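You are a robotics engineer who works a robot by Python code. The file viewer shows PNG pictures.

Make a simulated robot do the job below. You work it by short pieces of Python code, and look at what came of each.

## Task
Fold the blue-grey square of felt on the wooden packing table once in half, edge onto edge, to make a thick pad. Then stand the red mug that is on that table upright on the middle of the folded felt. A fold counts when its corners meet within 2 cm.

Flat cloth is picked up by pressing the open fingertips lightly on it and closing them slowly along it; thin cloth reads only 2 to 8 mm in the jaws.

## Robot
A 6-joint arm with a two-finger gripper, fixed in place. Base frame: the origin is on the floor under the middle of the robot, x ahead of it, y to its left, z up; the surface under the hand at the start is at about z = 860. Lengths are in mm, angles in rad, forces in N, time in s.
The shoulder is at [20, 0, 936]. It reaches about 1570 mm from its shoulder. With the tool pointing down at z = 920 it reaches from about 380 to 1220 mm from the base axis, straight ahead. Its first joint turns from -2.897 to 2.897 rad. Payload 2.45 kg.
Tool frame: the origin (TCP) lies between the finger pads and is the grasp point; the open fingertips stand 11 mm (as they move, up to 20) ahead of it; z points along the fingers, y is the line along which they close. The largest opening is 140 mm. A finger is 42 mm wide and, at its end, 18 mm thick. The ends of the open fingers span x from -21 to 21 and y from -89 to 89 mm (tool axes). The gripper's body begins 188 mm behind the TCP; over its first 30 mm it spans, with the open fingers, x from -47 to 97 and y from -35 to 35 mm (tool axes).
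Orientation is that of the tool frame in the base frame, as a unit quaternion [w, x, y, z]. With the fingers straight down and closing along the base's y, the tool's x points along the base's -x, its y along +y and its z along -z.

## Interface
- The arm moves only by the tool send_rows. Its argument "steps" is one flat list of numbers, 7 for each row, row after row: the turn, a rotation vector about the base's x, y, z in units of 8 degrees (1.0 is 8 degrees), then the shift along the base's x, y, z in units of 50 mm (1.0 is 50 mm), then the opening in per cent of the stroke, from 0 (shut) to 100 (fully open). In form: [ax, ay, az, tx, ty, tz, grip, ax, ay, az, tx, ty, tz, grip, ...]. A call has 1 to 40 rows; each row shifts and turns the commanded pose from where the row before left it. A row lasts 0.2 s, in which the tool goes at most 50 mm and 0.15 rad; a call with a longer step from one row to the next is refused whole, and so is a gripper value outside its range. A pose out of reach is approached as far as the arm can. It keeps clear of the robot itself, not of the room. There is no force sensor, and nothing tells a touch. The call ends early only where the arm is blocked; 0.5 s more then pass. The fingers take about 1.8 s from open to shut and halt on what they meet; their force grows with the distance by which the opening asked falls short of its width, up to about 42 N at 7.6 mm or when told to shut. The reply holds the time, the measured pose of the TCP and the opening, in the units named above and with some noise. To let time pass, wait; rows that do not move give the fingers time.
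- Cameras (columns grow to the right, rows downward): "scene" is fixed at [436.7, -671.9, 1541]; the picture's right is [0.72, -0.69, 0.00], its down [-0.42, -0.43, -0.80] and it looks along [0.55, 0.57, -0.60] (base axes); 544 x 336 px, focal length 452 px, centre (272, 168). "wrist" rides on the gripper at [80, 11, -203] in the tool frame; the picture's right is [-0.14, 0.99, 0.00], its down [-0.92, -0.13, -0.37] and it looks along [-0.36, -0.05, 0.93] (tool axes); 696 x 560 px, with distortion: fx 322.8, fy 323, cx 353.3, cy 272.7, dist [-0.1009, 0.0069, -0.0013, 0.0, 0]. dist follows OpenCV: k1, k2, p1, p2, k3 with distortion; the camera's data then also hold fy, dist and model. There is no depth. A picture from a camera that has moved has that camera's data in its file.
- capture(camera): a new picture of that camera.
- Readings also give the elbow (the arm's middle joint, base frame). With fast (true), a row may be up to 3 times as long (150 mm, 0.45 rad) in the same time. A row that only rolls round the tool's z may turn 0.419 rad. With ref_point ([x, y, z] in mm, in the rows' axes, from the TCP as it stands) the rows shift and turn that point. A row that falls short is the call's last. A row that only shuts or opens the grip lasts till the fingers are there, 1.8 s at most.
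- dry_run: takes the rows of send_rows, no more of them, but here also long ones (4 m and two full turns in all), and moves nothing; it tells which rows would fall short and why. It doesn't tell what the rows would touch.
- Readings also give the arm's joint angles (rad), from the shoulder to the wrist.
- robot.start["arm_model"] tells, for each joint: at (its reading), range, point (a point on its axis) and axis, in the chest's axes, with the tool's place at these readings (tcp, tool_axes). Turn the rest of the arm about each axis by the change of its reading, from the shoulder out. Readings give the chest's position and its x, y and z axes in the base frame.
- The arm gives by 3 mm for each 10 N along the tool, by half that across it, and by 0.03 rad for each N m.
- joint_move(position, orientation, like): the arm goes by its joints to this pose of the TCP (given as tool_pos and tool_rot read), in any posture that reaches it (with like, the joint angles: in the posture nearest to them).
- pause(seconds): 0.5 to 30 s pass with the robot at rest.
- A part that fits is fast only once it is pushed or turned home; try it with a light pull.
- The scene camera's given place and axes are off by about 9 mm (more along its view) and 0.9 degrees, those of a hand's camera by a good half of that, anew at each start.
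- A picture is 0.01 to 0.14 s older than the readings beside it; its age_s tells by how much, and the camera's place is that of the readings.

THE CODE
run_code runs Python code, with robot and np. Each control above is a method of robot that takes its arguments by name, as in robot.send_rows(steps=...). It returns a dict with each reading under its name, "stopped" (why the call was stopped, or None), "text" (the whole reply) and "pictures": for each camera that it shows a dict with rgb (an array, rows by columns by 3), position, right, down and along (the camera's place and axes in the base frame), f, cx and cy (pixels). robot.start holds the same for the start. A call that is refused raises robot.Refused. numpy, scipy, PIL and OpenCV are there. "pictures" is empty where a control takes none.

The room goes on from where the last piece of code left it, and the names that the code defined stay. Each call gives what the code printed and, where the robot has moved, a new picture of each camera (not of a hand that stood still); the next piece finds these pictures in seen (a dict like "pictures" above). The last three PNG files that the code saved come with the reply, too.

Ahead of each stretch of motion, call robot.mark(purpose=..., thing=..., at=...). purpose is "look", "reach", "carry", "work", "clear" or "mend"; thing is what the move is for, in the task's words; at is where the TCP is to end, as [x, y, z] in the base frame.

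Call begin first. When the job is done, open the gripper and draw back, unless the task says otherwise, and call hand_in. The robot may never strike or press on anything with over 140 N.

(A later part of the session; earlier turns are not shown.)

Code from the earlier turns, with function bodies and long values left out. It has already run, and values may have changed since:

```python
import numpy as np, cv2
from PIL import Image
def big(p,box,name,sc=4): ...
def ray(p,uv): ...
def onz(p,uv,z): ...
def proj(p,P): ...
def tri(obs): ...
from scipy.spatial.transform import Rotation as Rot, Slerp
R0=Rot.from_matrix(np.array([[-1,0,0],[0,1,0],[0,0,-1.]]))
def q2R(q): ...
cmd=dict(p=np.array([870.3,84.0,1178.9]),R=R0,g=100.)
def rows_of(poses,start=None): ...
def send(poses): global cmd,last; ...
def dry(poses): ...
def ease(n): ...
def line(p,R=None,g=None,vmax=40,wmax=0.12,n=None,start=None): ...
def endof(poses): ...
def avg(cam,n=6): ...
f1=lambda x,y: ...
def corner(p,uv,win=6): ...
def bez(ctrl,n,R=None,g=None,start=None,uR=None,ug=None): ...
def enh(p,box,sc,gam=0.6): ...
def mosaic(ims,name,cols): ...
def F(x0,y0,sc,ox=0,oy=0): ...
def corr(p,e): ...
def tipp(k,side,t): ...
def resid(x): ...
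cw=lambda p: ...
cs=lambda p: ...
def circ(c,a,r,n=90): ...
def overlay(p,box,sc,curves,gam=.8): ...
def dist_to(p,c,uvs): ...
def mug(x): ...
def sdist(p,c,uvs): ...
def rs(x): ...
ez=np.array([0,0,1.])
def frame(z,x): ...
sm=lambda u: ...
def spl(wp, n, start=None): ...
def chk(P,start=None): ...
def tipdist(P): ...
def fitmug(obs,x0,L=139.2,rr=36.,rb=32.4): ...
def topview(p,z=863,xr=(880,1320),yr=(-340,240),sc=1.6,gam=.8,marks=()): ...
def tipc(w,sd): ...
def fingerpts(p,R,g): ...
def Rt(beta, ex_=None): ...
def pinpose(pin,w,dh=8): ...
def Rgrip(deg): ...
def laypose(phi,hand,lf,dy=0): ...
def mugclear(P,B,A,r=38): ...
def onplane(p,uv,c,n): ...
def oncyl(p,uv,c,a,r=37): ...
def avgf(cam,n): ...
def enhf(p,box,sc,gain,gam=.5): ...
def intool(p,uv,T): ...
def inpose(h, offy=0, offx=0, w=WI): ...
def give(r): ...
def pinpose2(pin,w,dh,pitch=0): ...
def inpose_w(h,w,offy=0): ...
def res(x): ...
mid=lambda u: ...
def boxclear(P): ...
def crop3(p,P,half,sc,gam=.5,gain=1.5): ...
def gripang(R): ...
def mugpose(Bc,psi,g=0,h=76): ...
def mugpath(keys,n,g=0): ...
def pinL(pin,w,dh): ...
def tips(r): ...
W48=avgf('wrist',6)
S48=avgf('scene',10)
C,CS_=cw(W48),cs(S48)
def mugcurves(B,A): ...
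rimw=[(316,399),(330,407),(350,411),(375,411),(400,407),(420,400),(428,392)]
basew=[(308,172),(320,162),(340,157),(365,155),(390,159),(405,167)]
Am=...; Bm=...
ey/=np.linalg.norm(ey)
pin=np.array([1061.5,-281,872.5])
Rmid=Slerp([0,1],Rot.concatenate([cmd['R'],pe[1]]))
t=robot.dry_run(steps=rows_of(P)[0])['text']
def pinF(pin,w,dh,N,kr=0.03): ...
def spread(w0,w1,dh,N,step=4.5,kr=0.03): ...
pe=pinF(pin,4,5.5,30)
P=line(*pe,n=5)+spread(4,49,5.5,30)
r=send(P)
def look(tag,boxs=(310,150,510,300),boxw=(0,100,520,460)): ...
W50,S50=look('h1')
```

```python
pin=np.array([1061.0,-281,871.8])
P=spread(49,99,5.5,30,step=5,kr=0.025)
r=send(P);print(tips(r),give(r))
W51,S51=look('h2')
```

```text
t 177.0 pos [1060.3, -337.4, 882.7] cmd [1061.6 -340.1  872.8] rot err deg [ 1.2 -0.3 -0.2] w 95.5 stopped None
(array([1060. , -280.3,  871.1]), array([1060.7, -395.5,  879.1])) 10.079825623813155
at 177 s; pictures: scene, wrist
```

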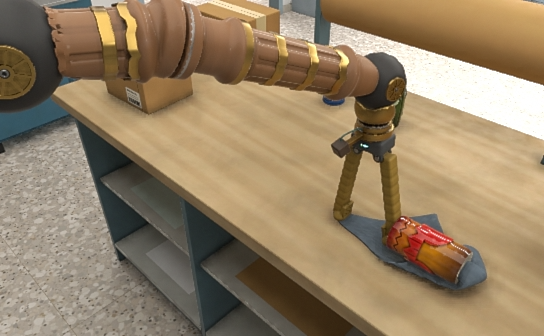

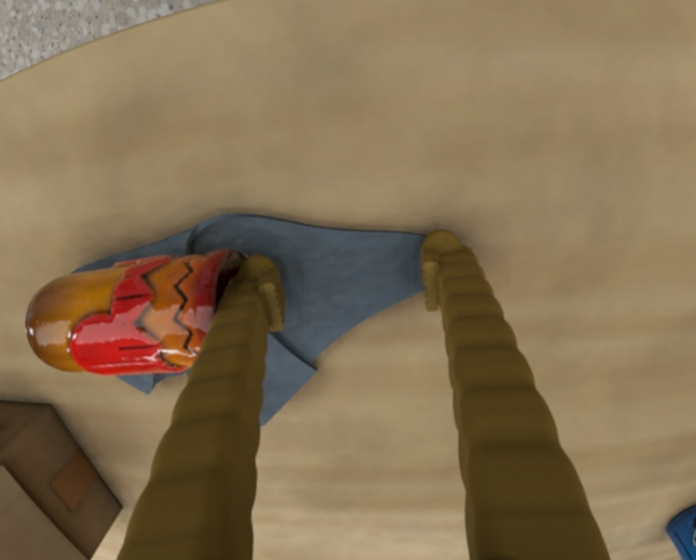

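View /workdir/runs/start0/h2.png

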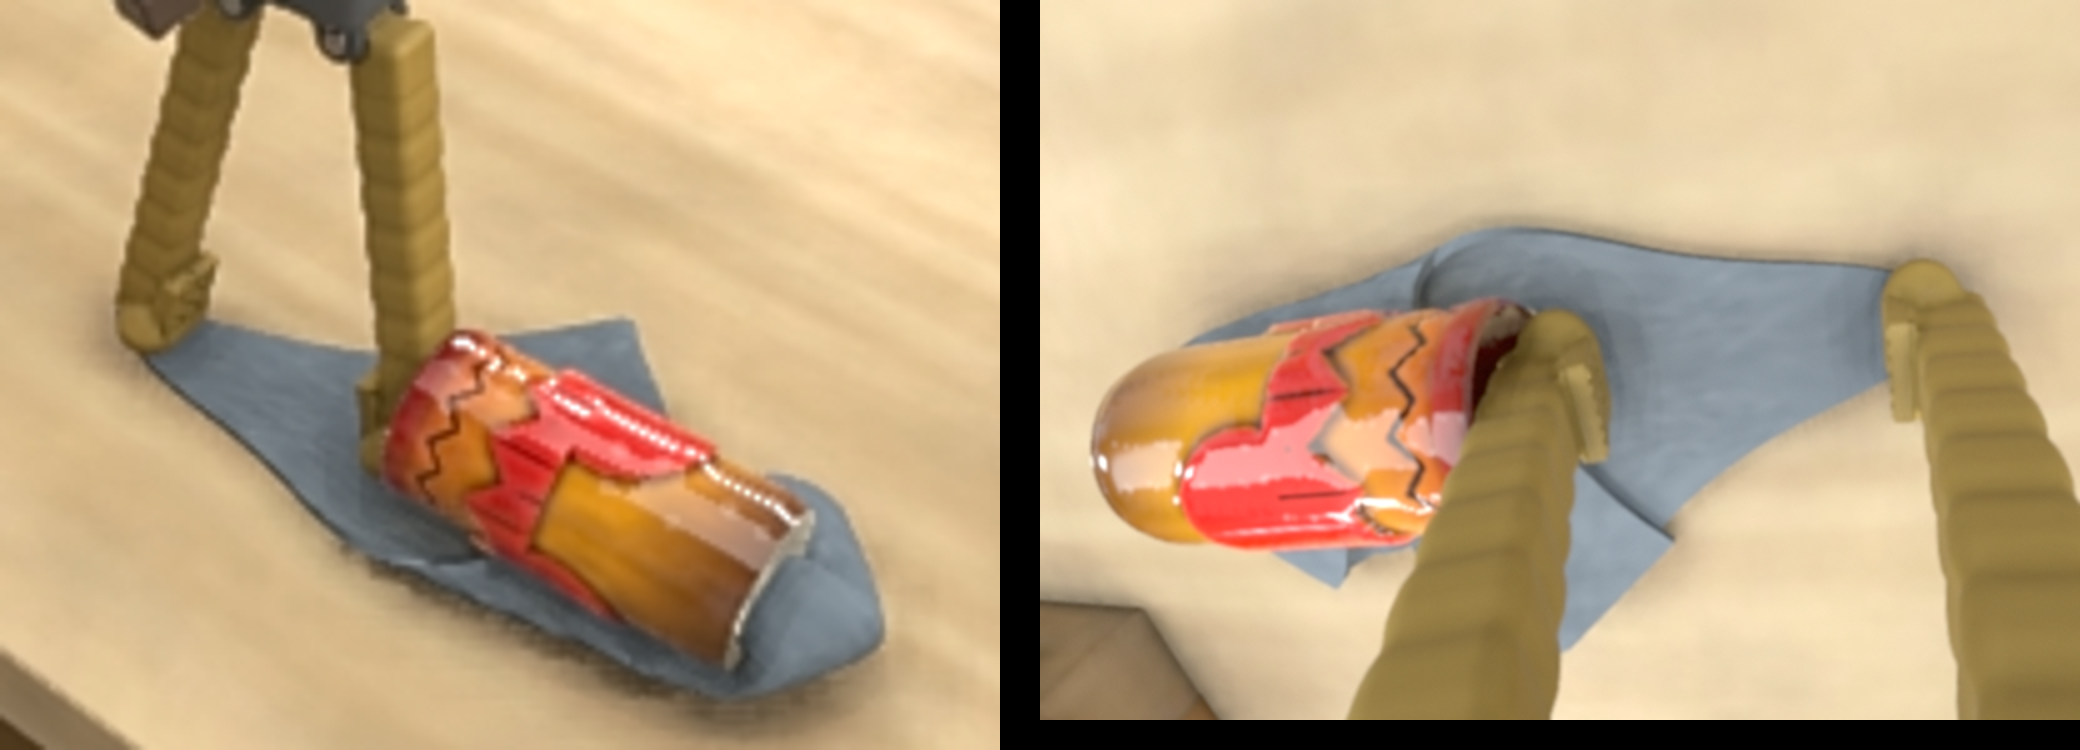

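```python
S51=avgf('scene',30)
def sharp(p,box,sc,gain=1.25,gam=1.0,amt=1.2):
    a=p['f32'][box[1]:box[3],box[0]:box[2]].astype(np.float32)
    a=cv2.resize(a,None,fx=sc,fy=sc,interpolation=cv2.INTER_CUBIC)
    a=a+amt*(a-cv2.GaussianBlur(a,(0,0),sc*1.2))
    return Image.fromarray((np.clip(a/255*gain,0,1)**gam*255).astype(np.uint8))
mosaic([sharp(S48,(385,205,455,275),11,1.6),sharp(S50,(400,215,470,285),11,1.6),sharp(S51,(424,228,494,298),11,1.6)],'h3.png',3)
```

```text
at 177 s; pictures: none, as the robot has not moved
```

View /workdir/runs/start0/h3.png

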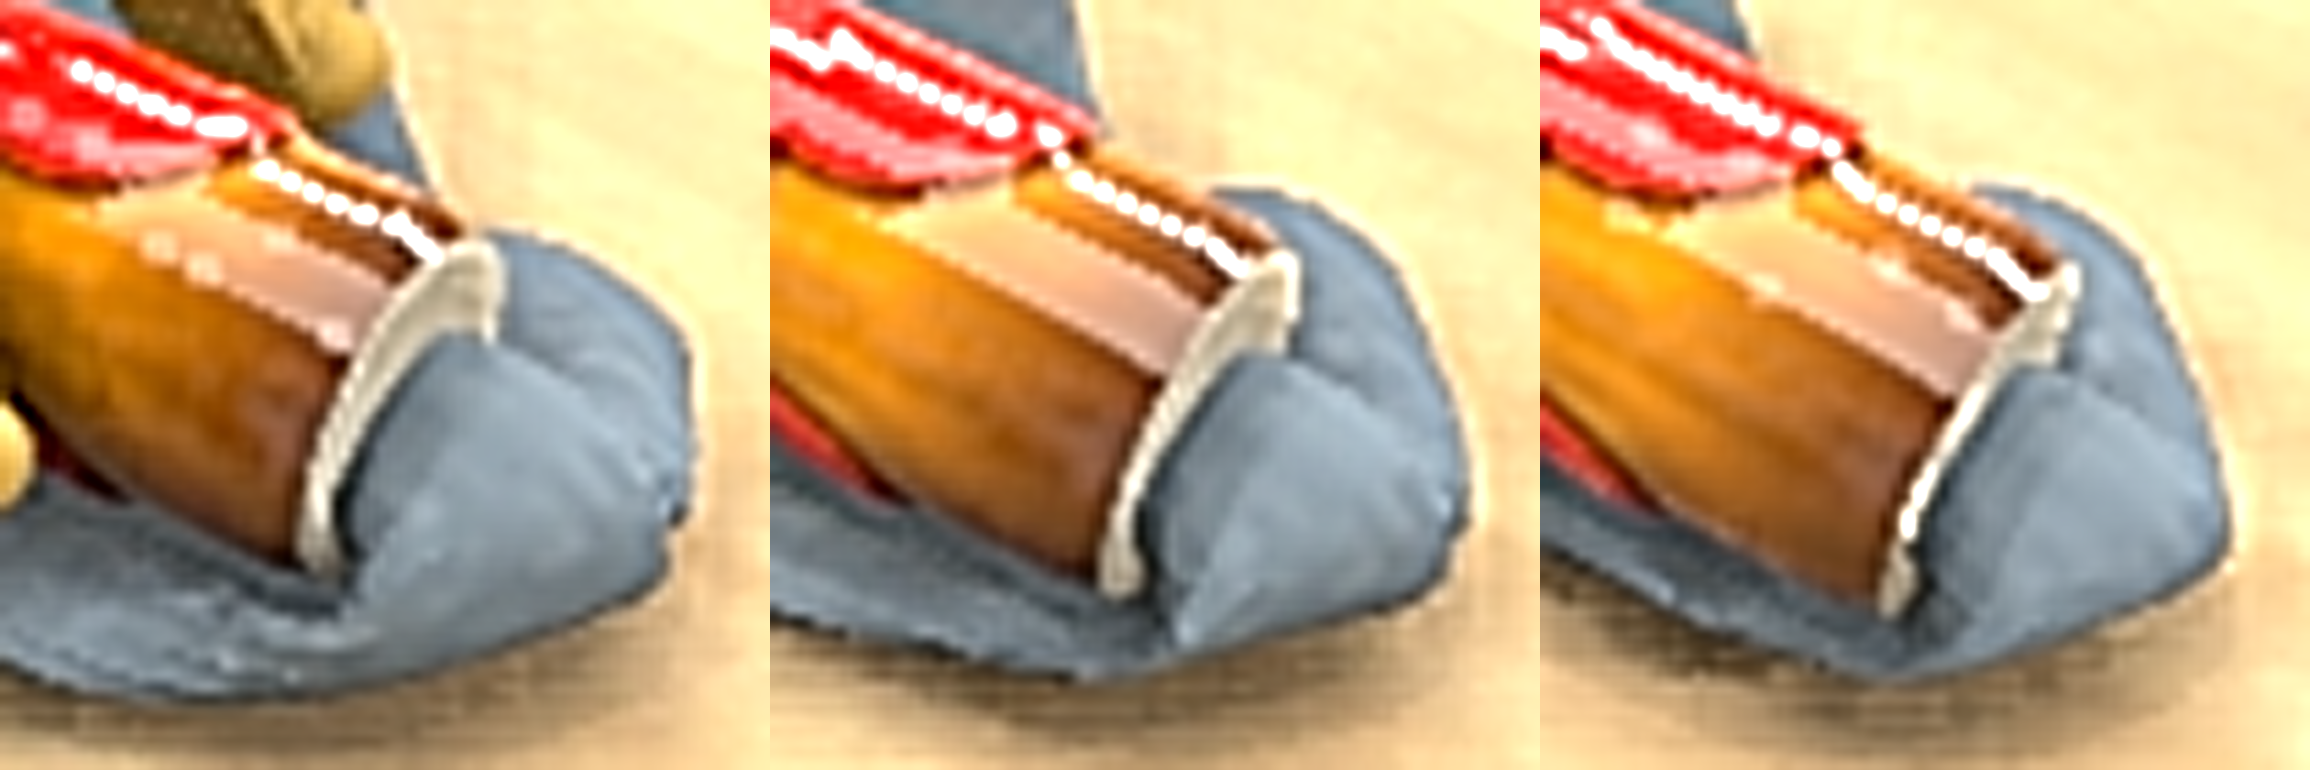

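```python
pinA=np.array([1060.5,-281,872]);pin=np.array([1062,-368,871.8])
up=pinL(pinA+[0,0,7],95,2)
c1=dict(p=up[0],R=up[1],g=up[2])
P=line(*up,n=3)
for u in ease(9):
    w=95+(4-95)*u;pp=pinA+(pin-pinA)*u+[0,0,7+2*np.sin(np.pi*u)]
    P.append(pinL(pp,w,2+1*u))
# the fingers lag the arm: give them a row's lead
P=[(p,R,P[min(k+1,len(P)-1)][2] if k>=2 else g) for k,(p,R,g) in enumerate(P)]
chk(P)
robot.mark(purpose='mend',thing='felt',at=[float(v) for v in pinL(pin,4,5)[0]])
r=send(P);print(tips(r),give(r))
W52,S52=look('h4')
```

```text
rows 12 max mm 7.5 max rad 0.037
t 180.2 pos [1060.7, -379.8, 889.3] cmd [1062.1 -378.6  891. ] rot err deg [ 0.1 -0.1 -0.1] w 11.0 stopped None
(array([1060.6, -365.8,  876.6]), array([1060.8, -396.5,  880.4])) -1.793695803624318
at 180 s; pictures: scene, wrist
```

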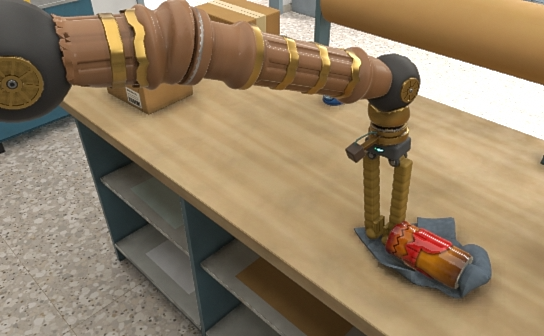

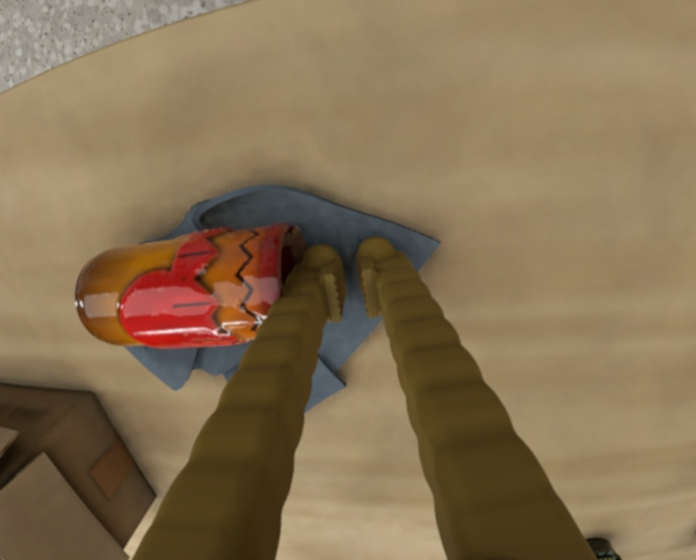

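View /workdir/runs/start0/h4.png

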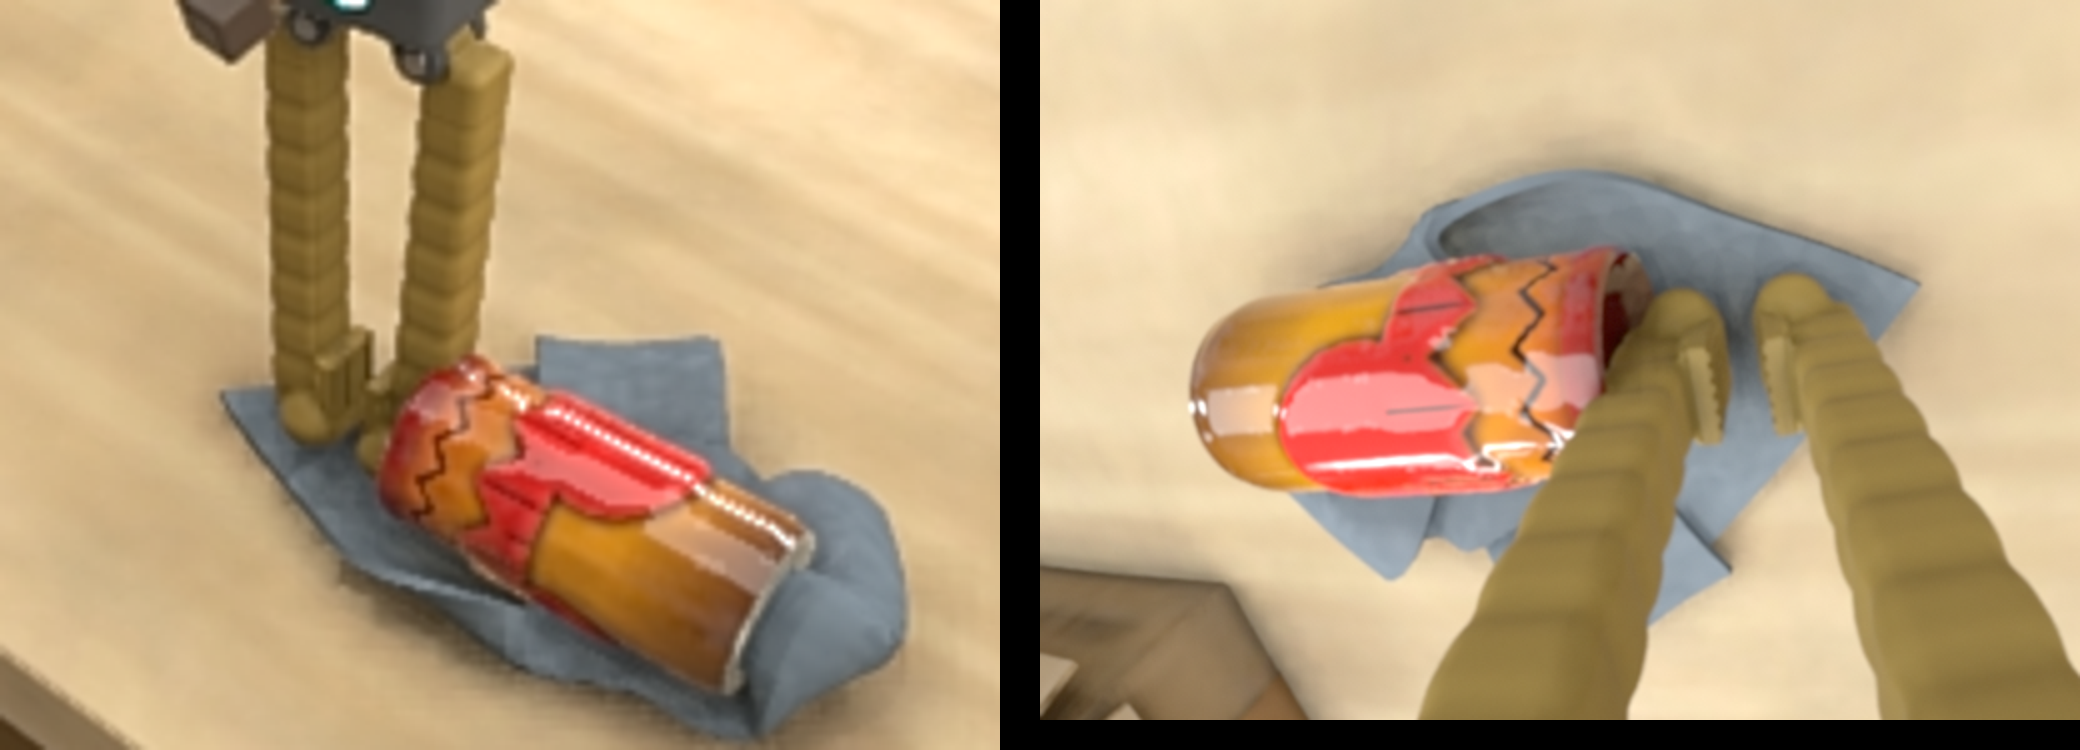

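```python
rr_=robot.capture(camera='wrist');print({k:v for k,v in rr_.items() if k not in('pictures','text')})
W52=avgf('wrist',6);S52=avgf('scene',12);C,CS_=cw(W52),cs(S52)
fs=F(310,150,5);fw=F(0,100,2,1040)
Bm,Am=fitmug([(C,'rim',[fw(*x) for x in [(1615,248),(1640,262),(1648,290),(1603,280),(1598,330),(1600,380)]],1),(C,'base',[fw(*x) for x in [(1190,410),(1198,355),(1225,318),(1205,455),(1235,482)]],1),
 (CS_,'base',[fs(*x) for x in [(727,690),(735,645),(765,580),(800,533),(815,545)]],1),(CS_,'rim',[fs(*x) for x in [(380,490),(385,435),(420,380),(468,355),(398,515)]],1)],[1058,-545,908,-0.05,1,0])
print('mouth',Bm+139*Am,'NR',onz(C,fw(1920,285),864),'FR',onz(C,fw(1731,573),868))
mosaic([overlay(CS_,(340,190,510,310),6,mugcurves(Bm,Am)),overlay(C,(50,150,470,430),3,mugcurves(Bm,Am))],'h5.png',2)
```

```text
{'stopped': None, 'taken': ''}
base [1056.4 -549.9  910.5] axis [-0.01, 0.998, -0.055] elev -3.2 rin 31.5 [ 0.   0.4  0.2 -1.6 -0.8 -0.1  0.8 -0.3 -0.8  0.5  0.3 -0.4 -0.2  0.1
  0.4  0.6  0.2 -0.6  1.4  0.8 -0.5  0.   0. ]
mouth [1055.  -411.1  902.9] NR [1050.2 -319.1  864. ] FR [1170.9 -402.2  868. ]
at 180 s; pictures: none, as the robot has not moved
```

View /workdir/runs/start0/h5.png

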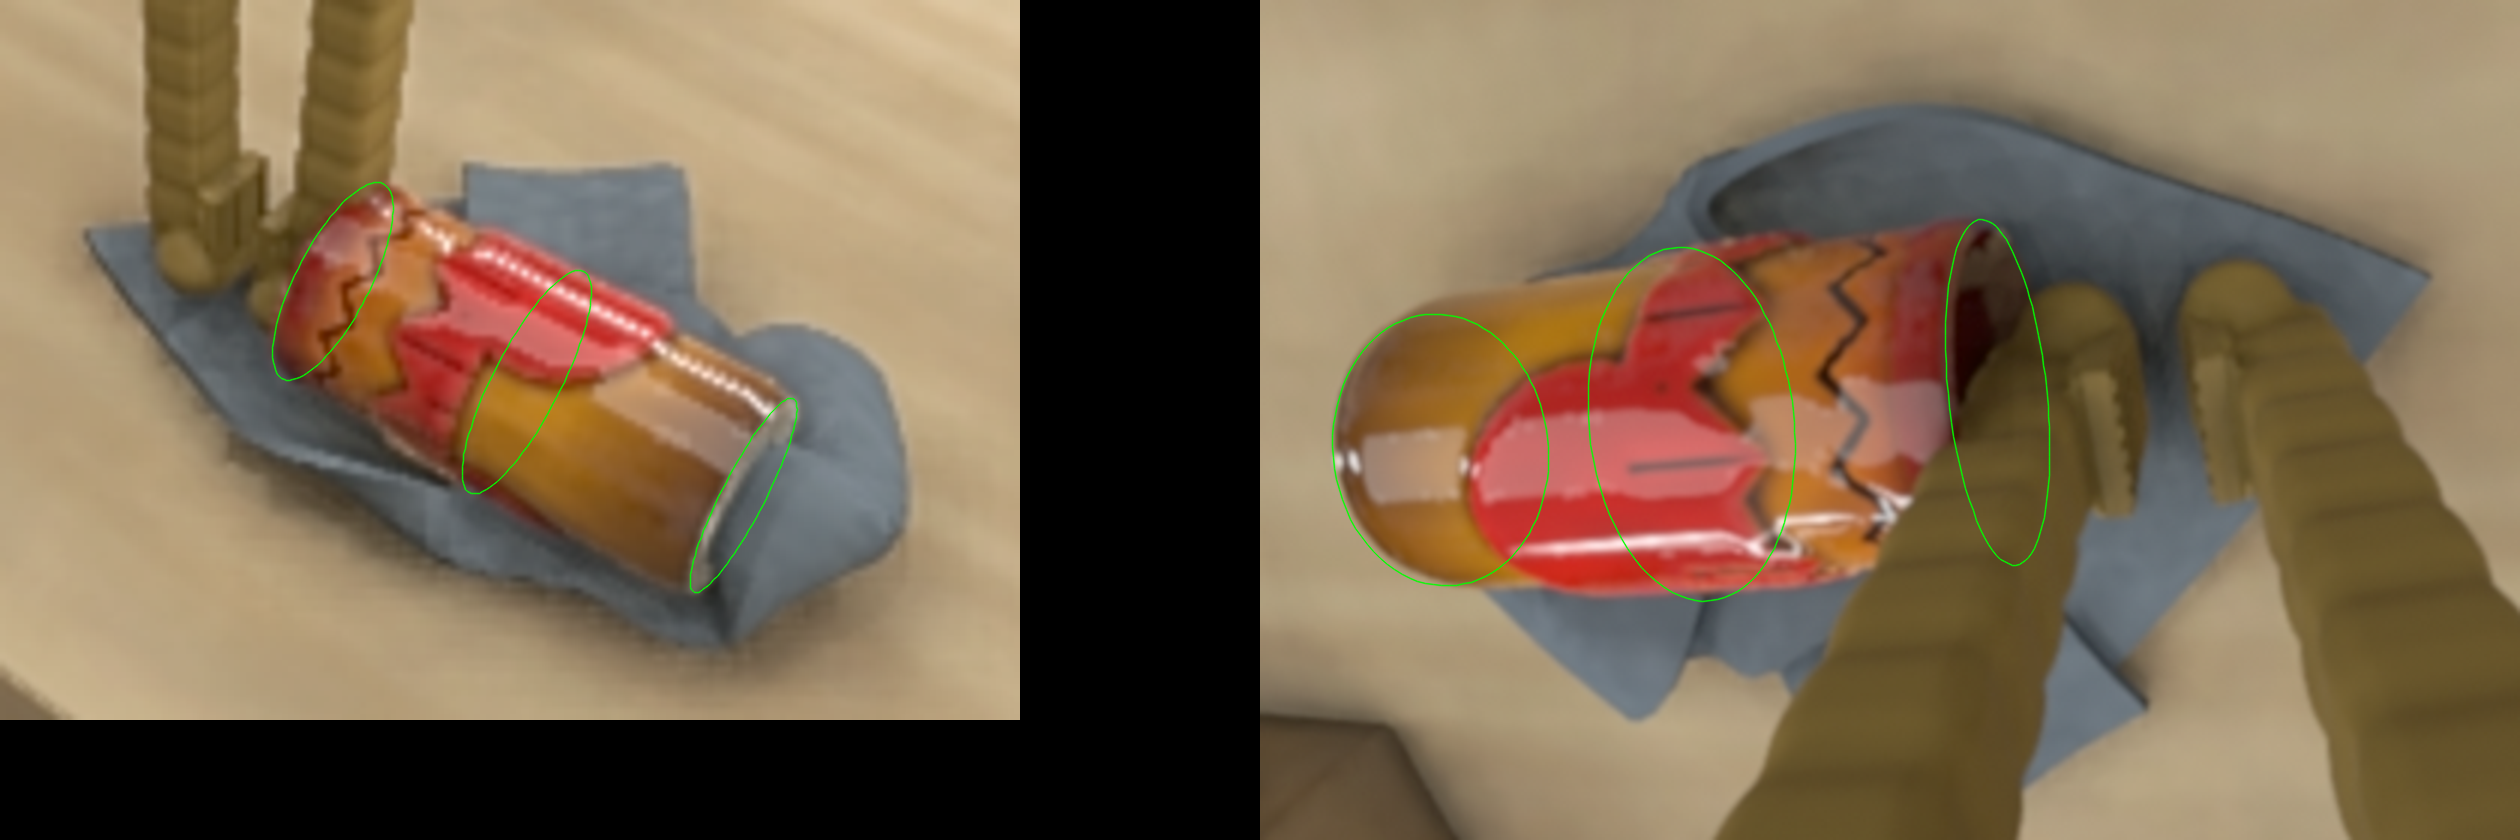

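```python
pin=np.array([1057,-372,871.5])
pa=pinL(pin+[0,0,4],4,4);pe=pinF(pin,4,5,55,0.015)
P=spl([(.45,*pa),(1,*pe)],6)
P=[(p,R,4/1.4) for p,R,g in P]+spread(4,64,5,55,step=5,kr=0.015)
chk(P)
r=send(P);print(tips(r),give(r))
W53,S53=look('h6',boxs=(344,170,544,330))
```

```text
rows 19 max mm 8.3 max rad 0.034
t 184.7 pos [1058.2, -408.8, 885.0] cmd [1057.4 -413.3  867.4] rot err deg [ 1.4 -0.5  0.3] w 60.1 stopped None
(array([1057.8, -369.6,  872.1]), array([1058.9, -449.5,  877.7])) 17.91366418022748
at 185 s; pictures: scene, wrist
```

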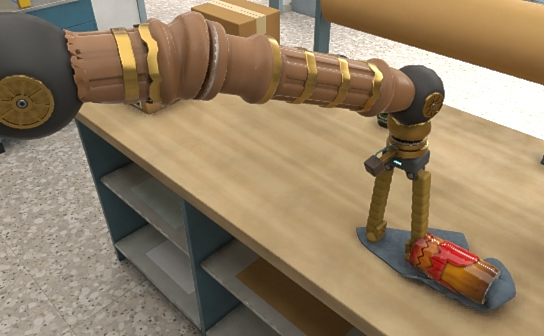

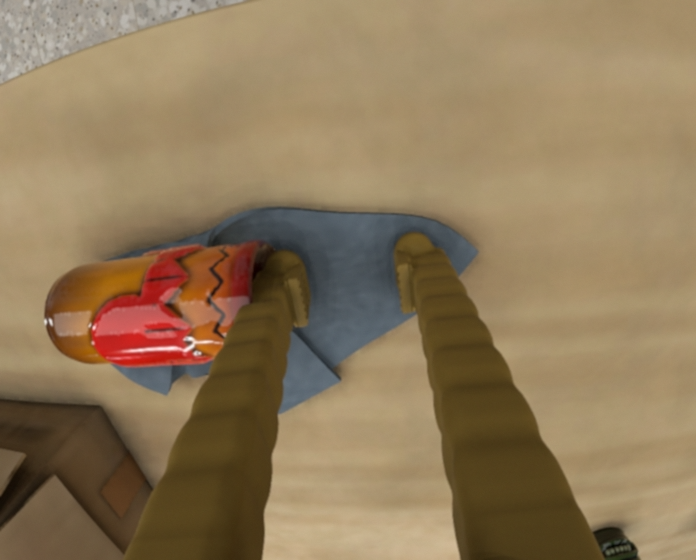

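View /workdir/runs/start0/h6.png

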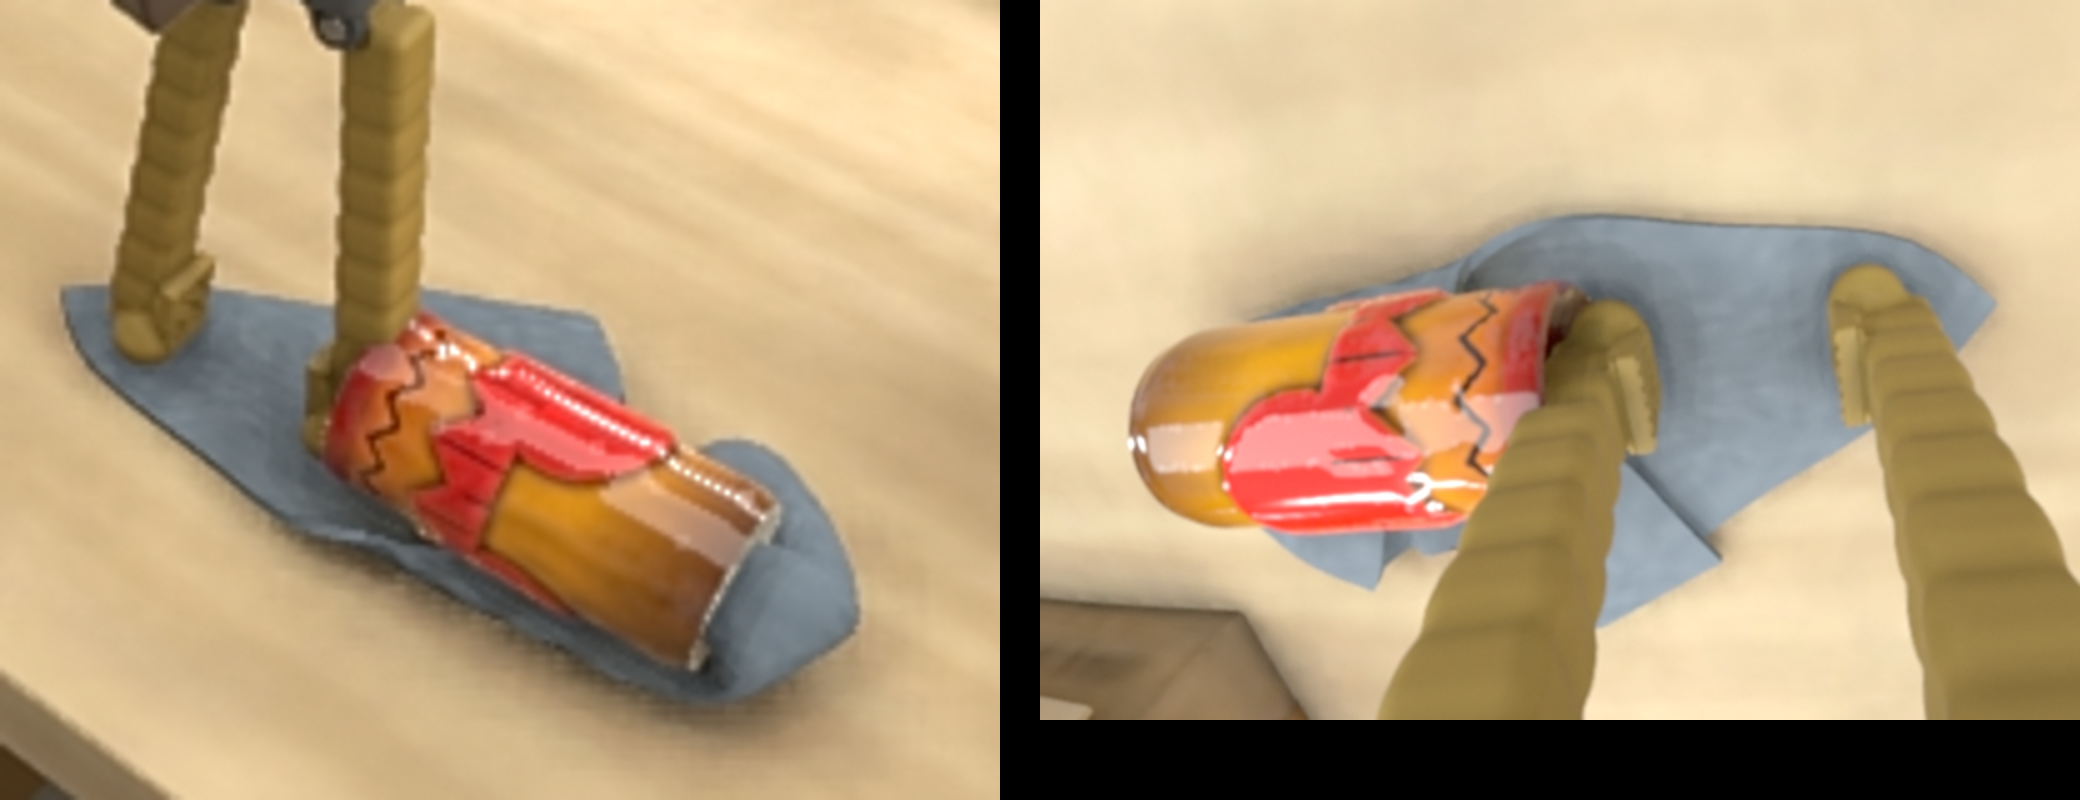

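```python
P=spread(64,94,5,55,step=5,kr=0.014)
r=send(P);print(tips(r),give(r))
W54,S54=look('h7',boxs=(344,170,544,330))
```

```text
t 186.4 pos [1057.3, -424.1, 884.5] cmd [1057.6 -428.6  865.3] rot err deg [ 1.5 -0.4  0.2] w 87.2 stopped None
(array([1056.6, -371.1,  872.8]), array([1058.1, -478.1,  879.5])) 19.56154477616119
at 187 s; pictures: scene, wrist
```

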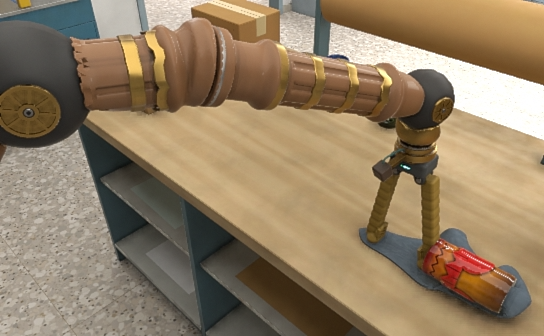

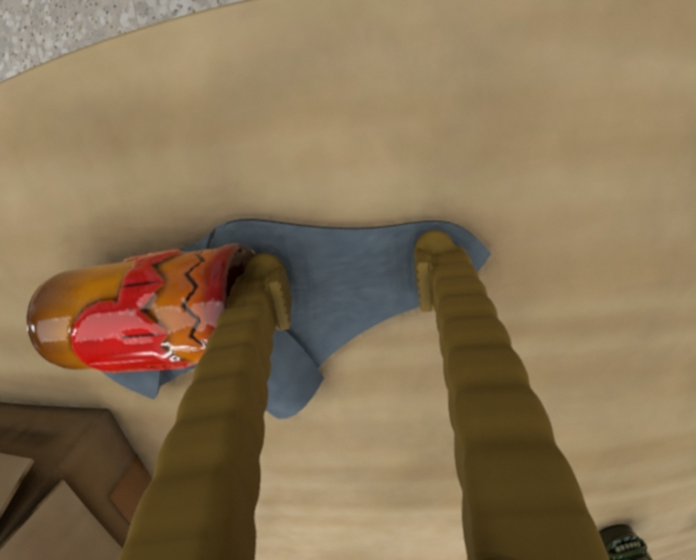

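View /workdir/runs/start0/h7.png

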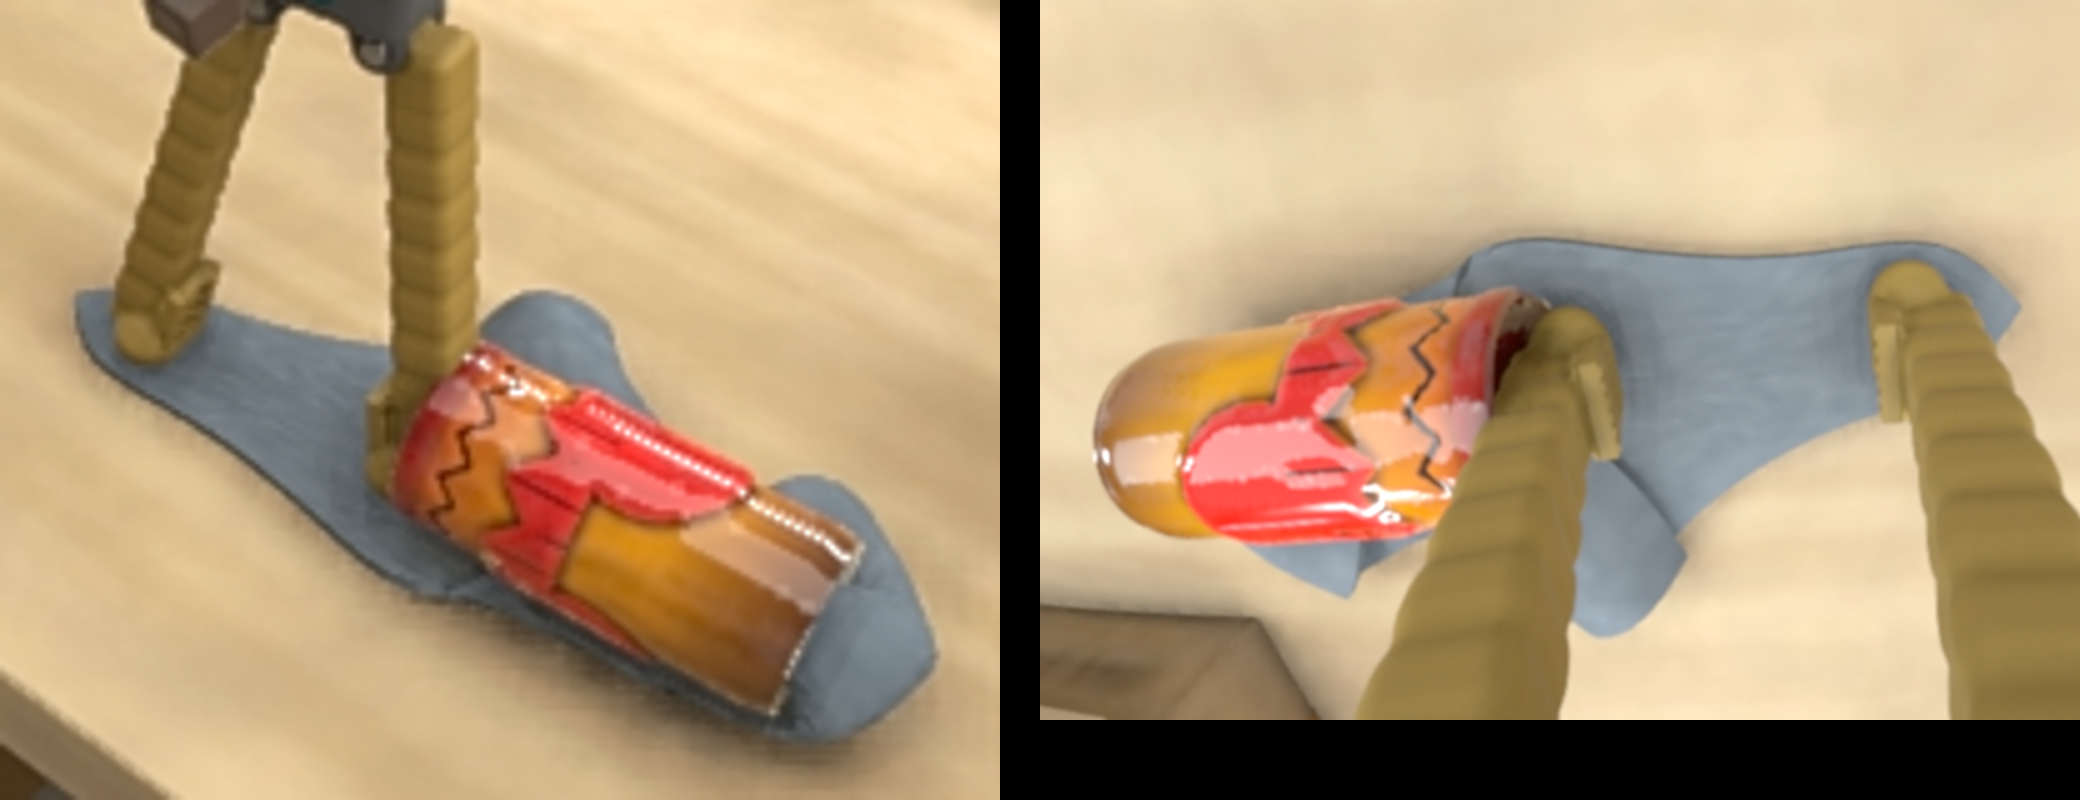

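```python
ws=np.linspace(94,19,11);P=[]
for k in range(len(ws)):
    N=55 if k<4 else 55-35*(k-3)/7
    p,R,g=pinF(pin,ws[k],5,N,0.014);P.append((p,R,ws[min(k+1,len(ws)-1)]/1.4))
up=pinL(pin+[0,3,9],19,2)
P+=line(*up,n=3,start=dict(p=P[-1][0],R=P[-1][1],g=P[-1][2]))
chk(P)
robot.mark(purpose='mend',thing='felt',at=[float(v) for v in up[0]])
r=send(P);print(tips(r),give(r))
W55,S55=look('h8',boxs=(330,170,530,330))
mosaic([topview(cw(W55),865,(940,1260),(-660,-280),2.6),topview(cs(S55),865,(940,1260),(-660,-280),2.6)],'h9.png',2)
```

```text
rows 14 max mm 6.9 max rad 0.041
t 190.5 pos [1057.7, -388.9, 892.6] cmd [1057.2 -387.9  892.5] rot err deg [-0.  -0.2  0. ] w 18.8 stopped None
(array([1057.6, -370.1,  880.6]), array([1057.9, -408.8,  882.6])) 0.07962014272847383
at 191 s; pictures: scene, wrist, h9.png
```

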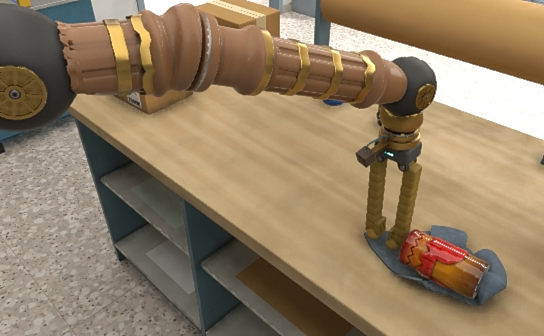

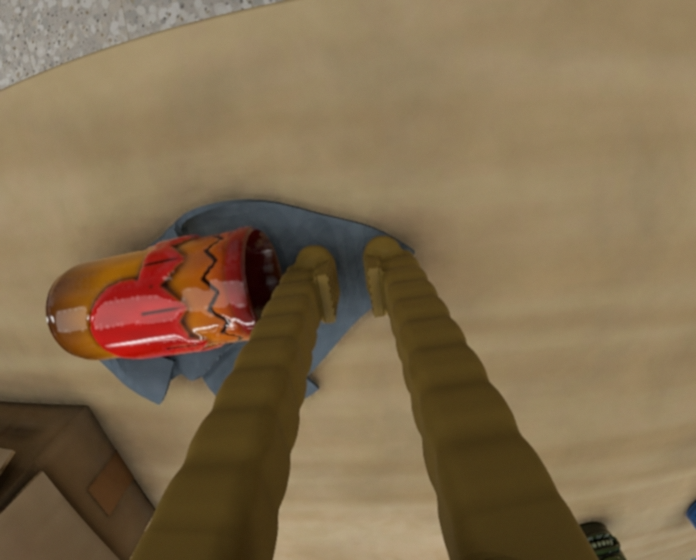

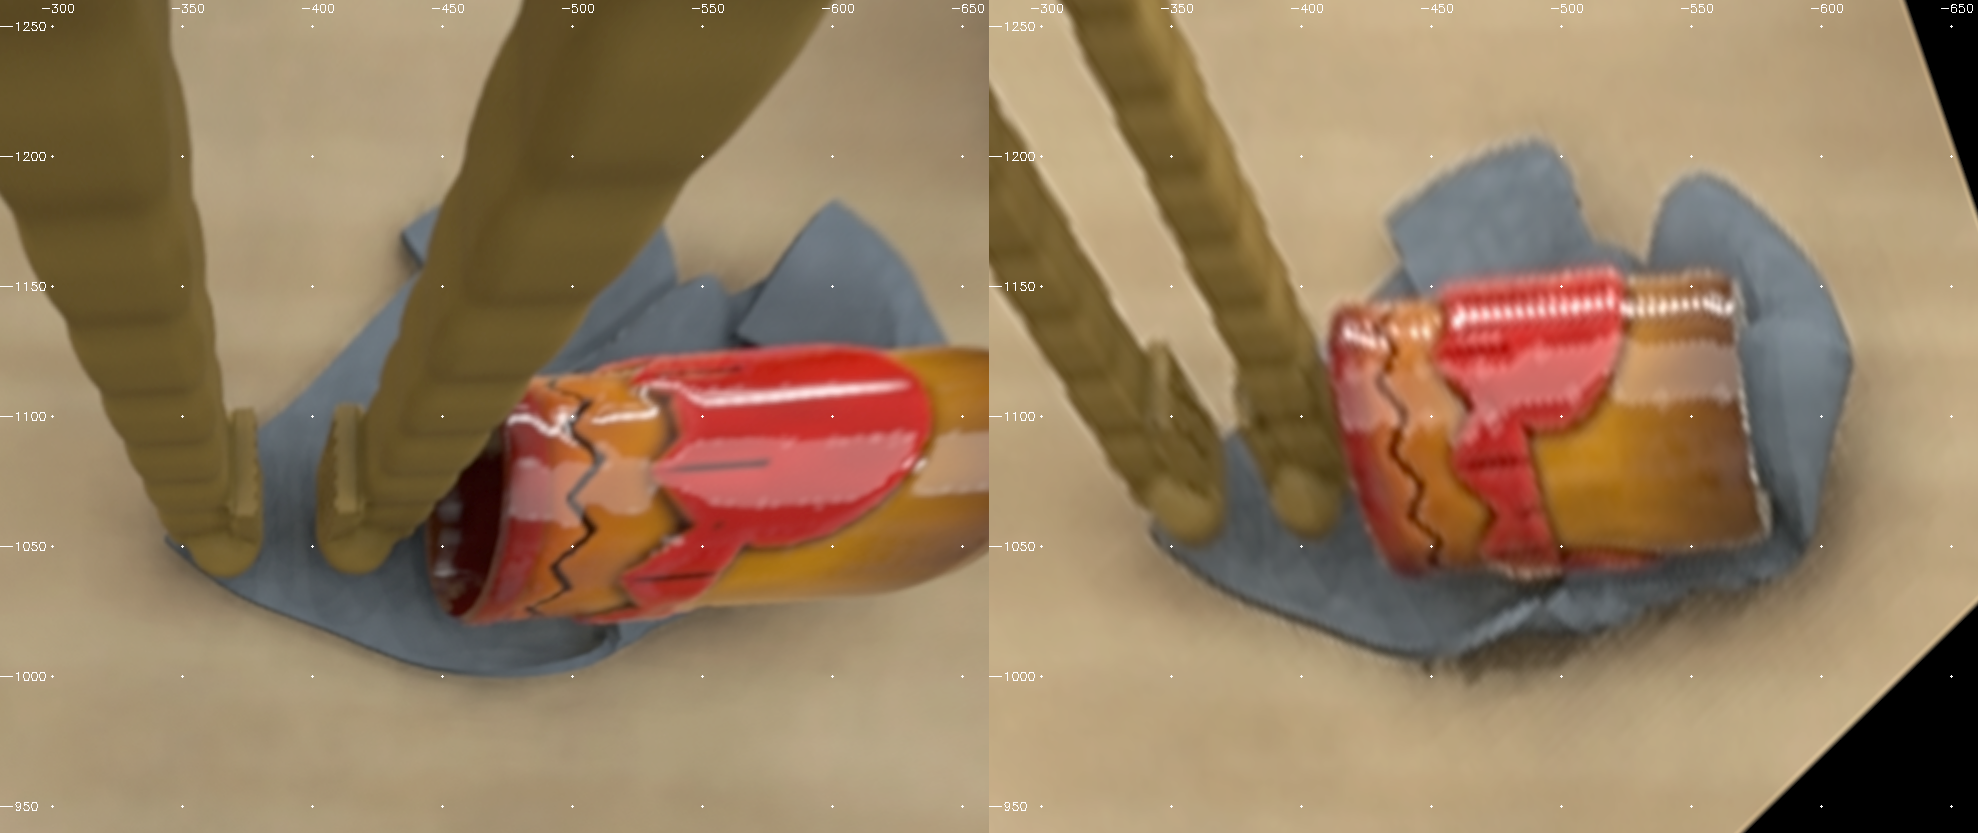

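View /workdir/runs/start0/h9.png

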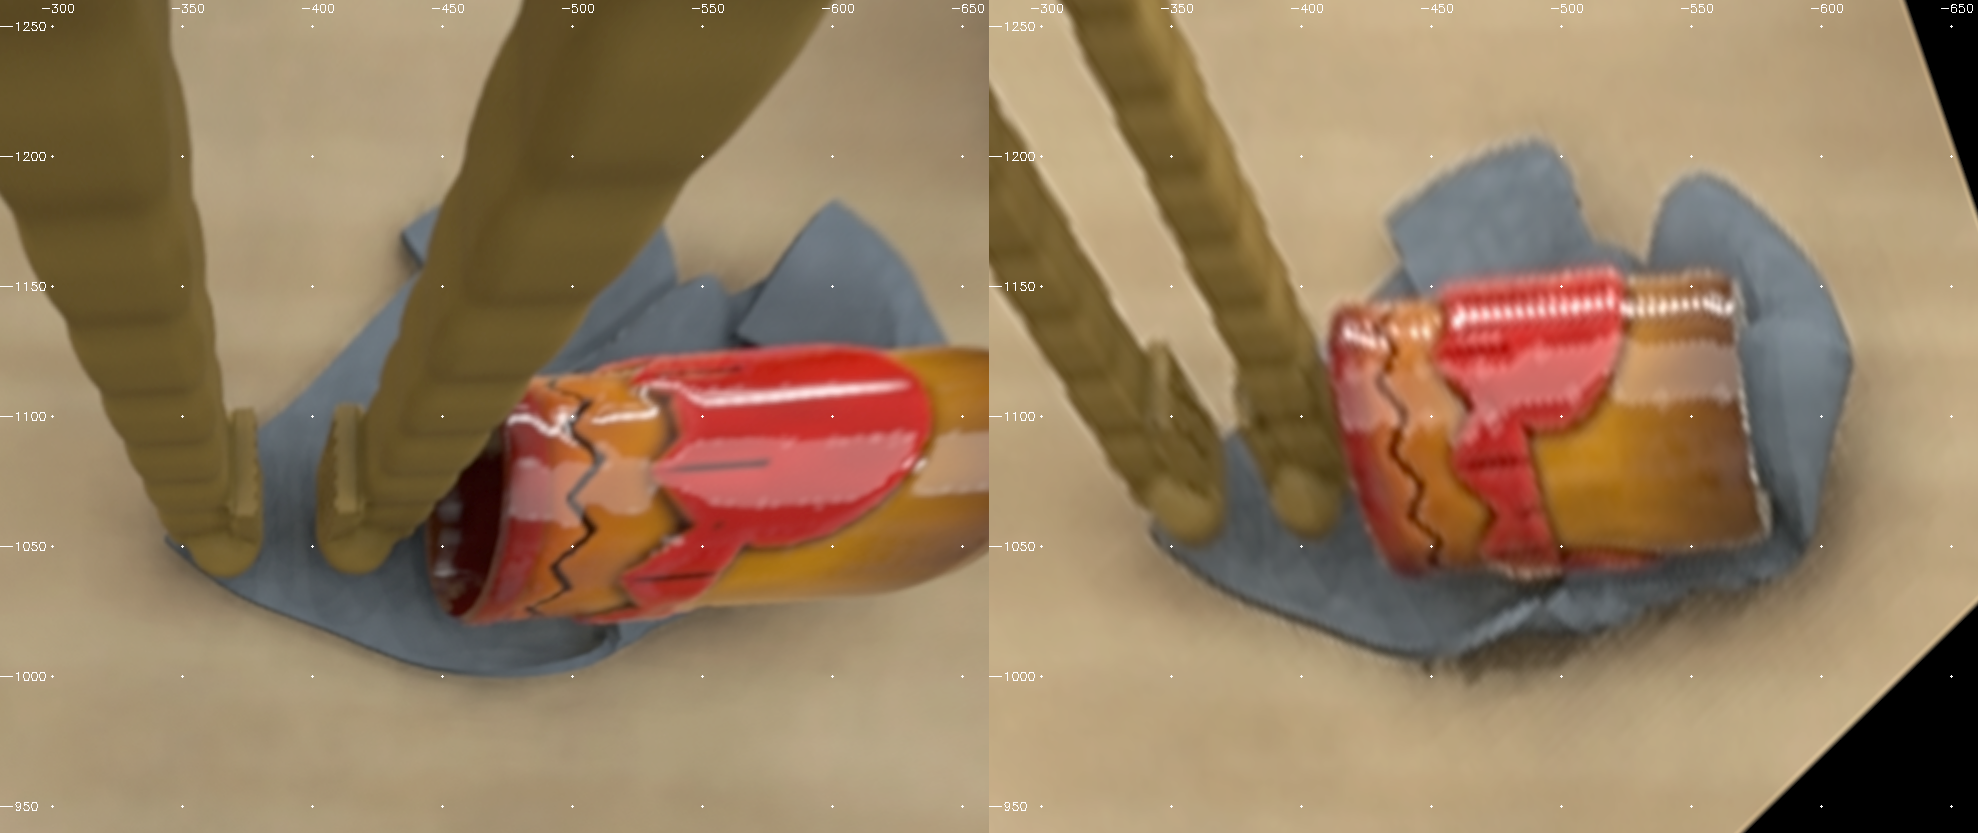

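```python
def Ryaw(deg): return Rot.from_rotvec([0,0,np.radians(deg)])*R0
def tipz(w): return tipc(w,1)[2]
def closing(c,R,w0,press,step=4.0,ztouch=872.5):
    n=int(np.ceil(w0/step));ws=np.linspace(w0,0,n+1)[1:];P=[]
    for k,w in enumerate(ws):
        wl=min(w0,w+step)   # the fingers lag
        t=R.apply([0,0,tipz(wl)])
        P.append((np.array([c[0],c[1],ztouch-press])-t,R,w/1.4))
    return P
c=(1058.5,-392);R=Ryaw(0)
pa=np.array([c[0],c[1],872.5+tipz(40)])
P=spl([(.5,pa+[0,0,7],R,40/1.4),(1,pa-[0,0,2.8],R,40/1.4)],6)
P=[(p,R_,40/1.4) for p,R_,g in P]+closing(c,R,40,2.8)
P+=[P[-1]]*2
chk(P)
robot.mark(purpose='mend',thing='felt',at=[c[0],c[1],881.])
r=send(P);print(tips(r),give(r))
W56,S56=look('i1',boxs=(330,170,530,330),boxw=(140,120,500,420))
```

```text
rows 18 max mm 4.5 max rad 0.025
t 196.3 pos [1057.4, -392.5, 884.0] cmd [1058.5 -392.   880.4] rot err deg [-0.1  0.   0.1] w 0.1 stopped None
(array([1057.4, -382.5,  873.4]), array([1057.4, -402.6,  873.4])) 3.5619597458335193
at 196 s; pictures: scene, wrist, i1.png
```

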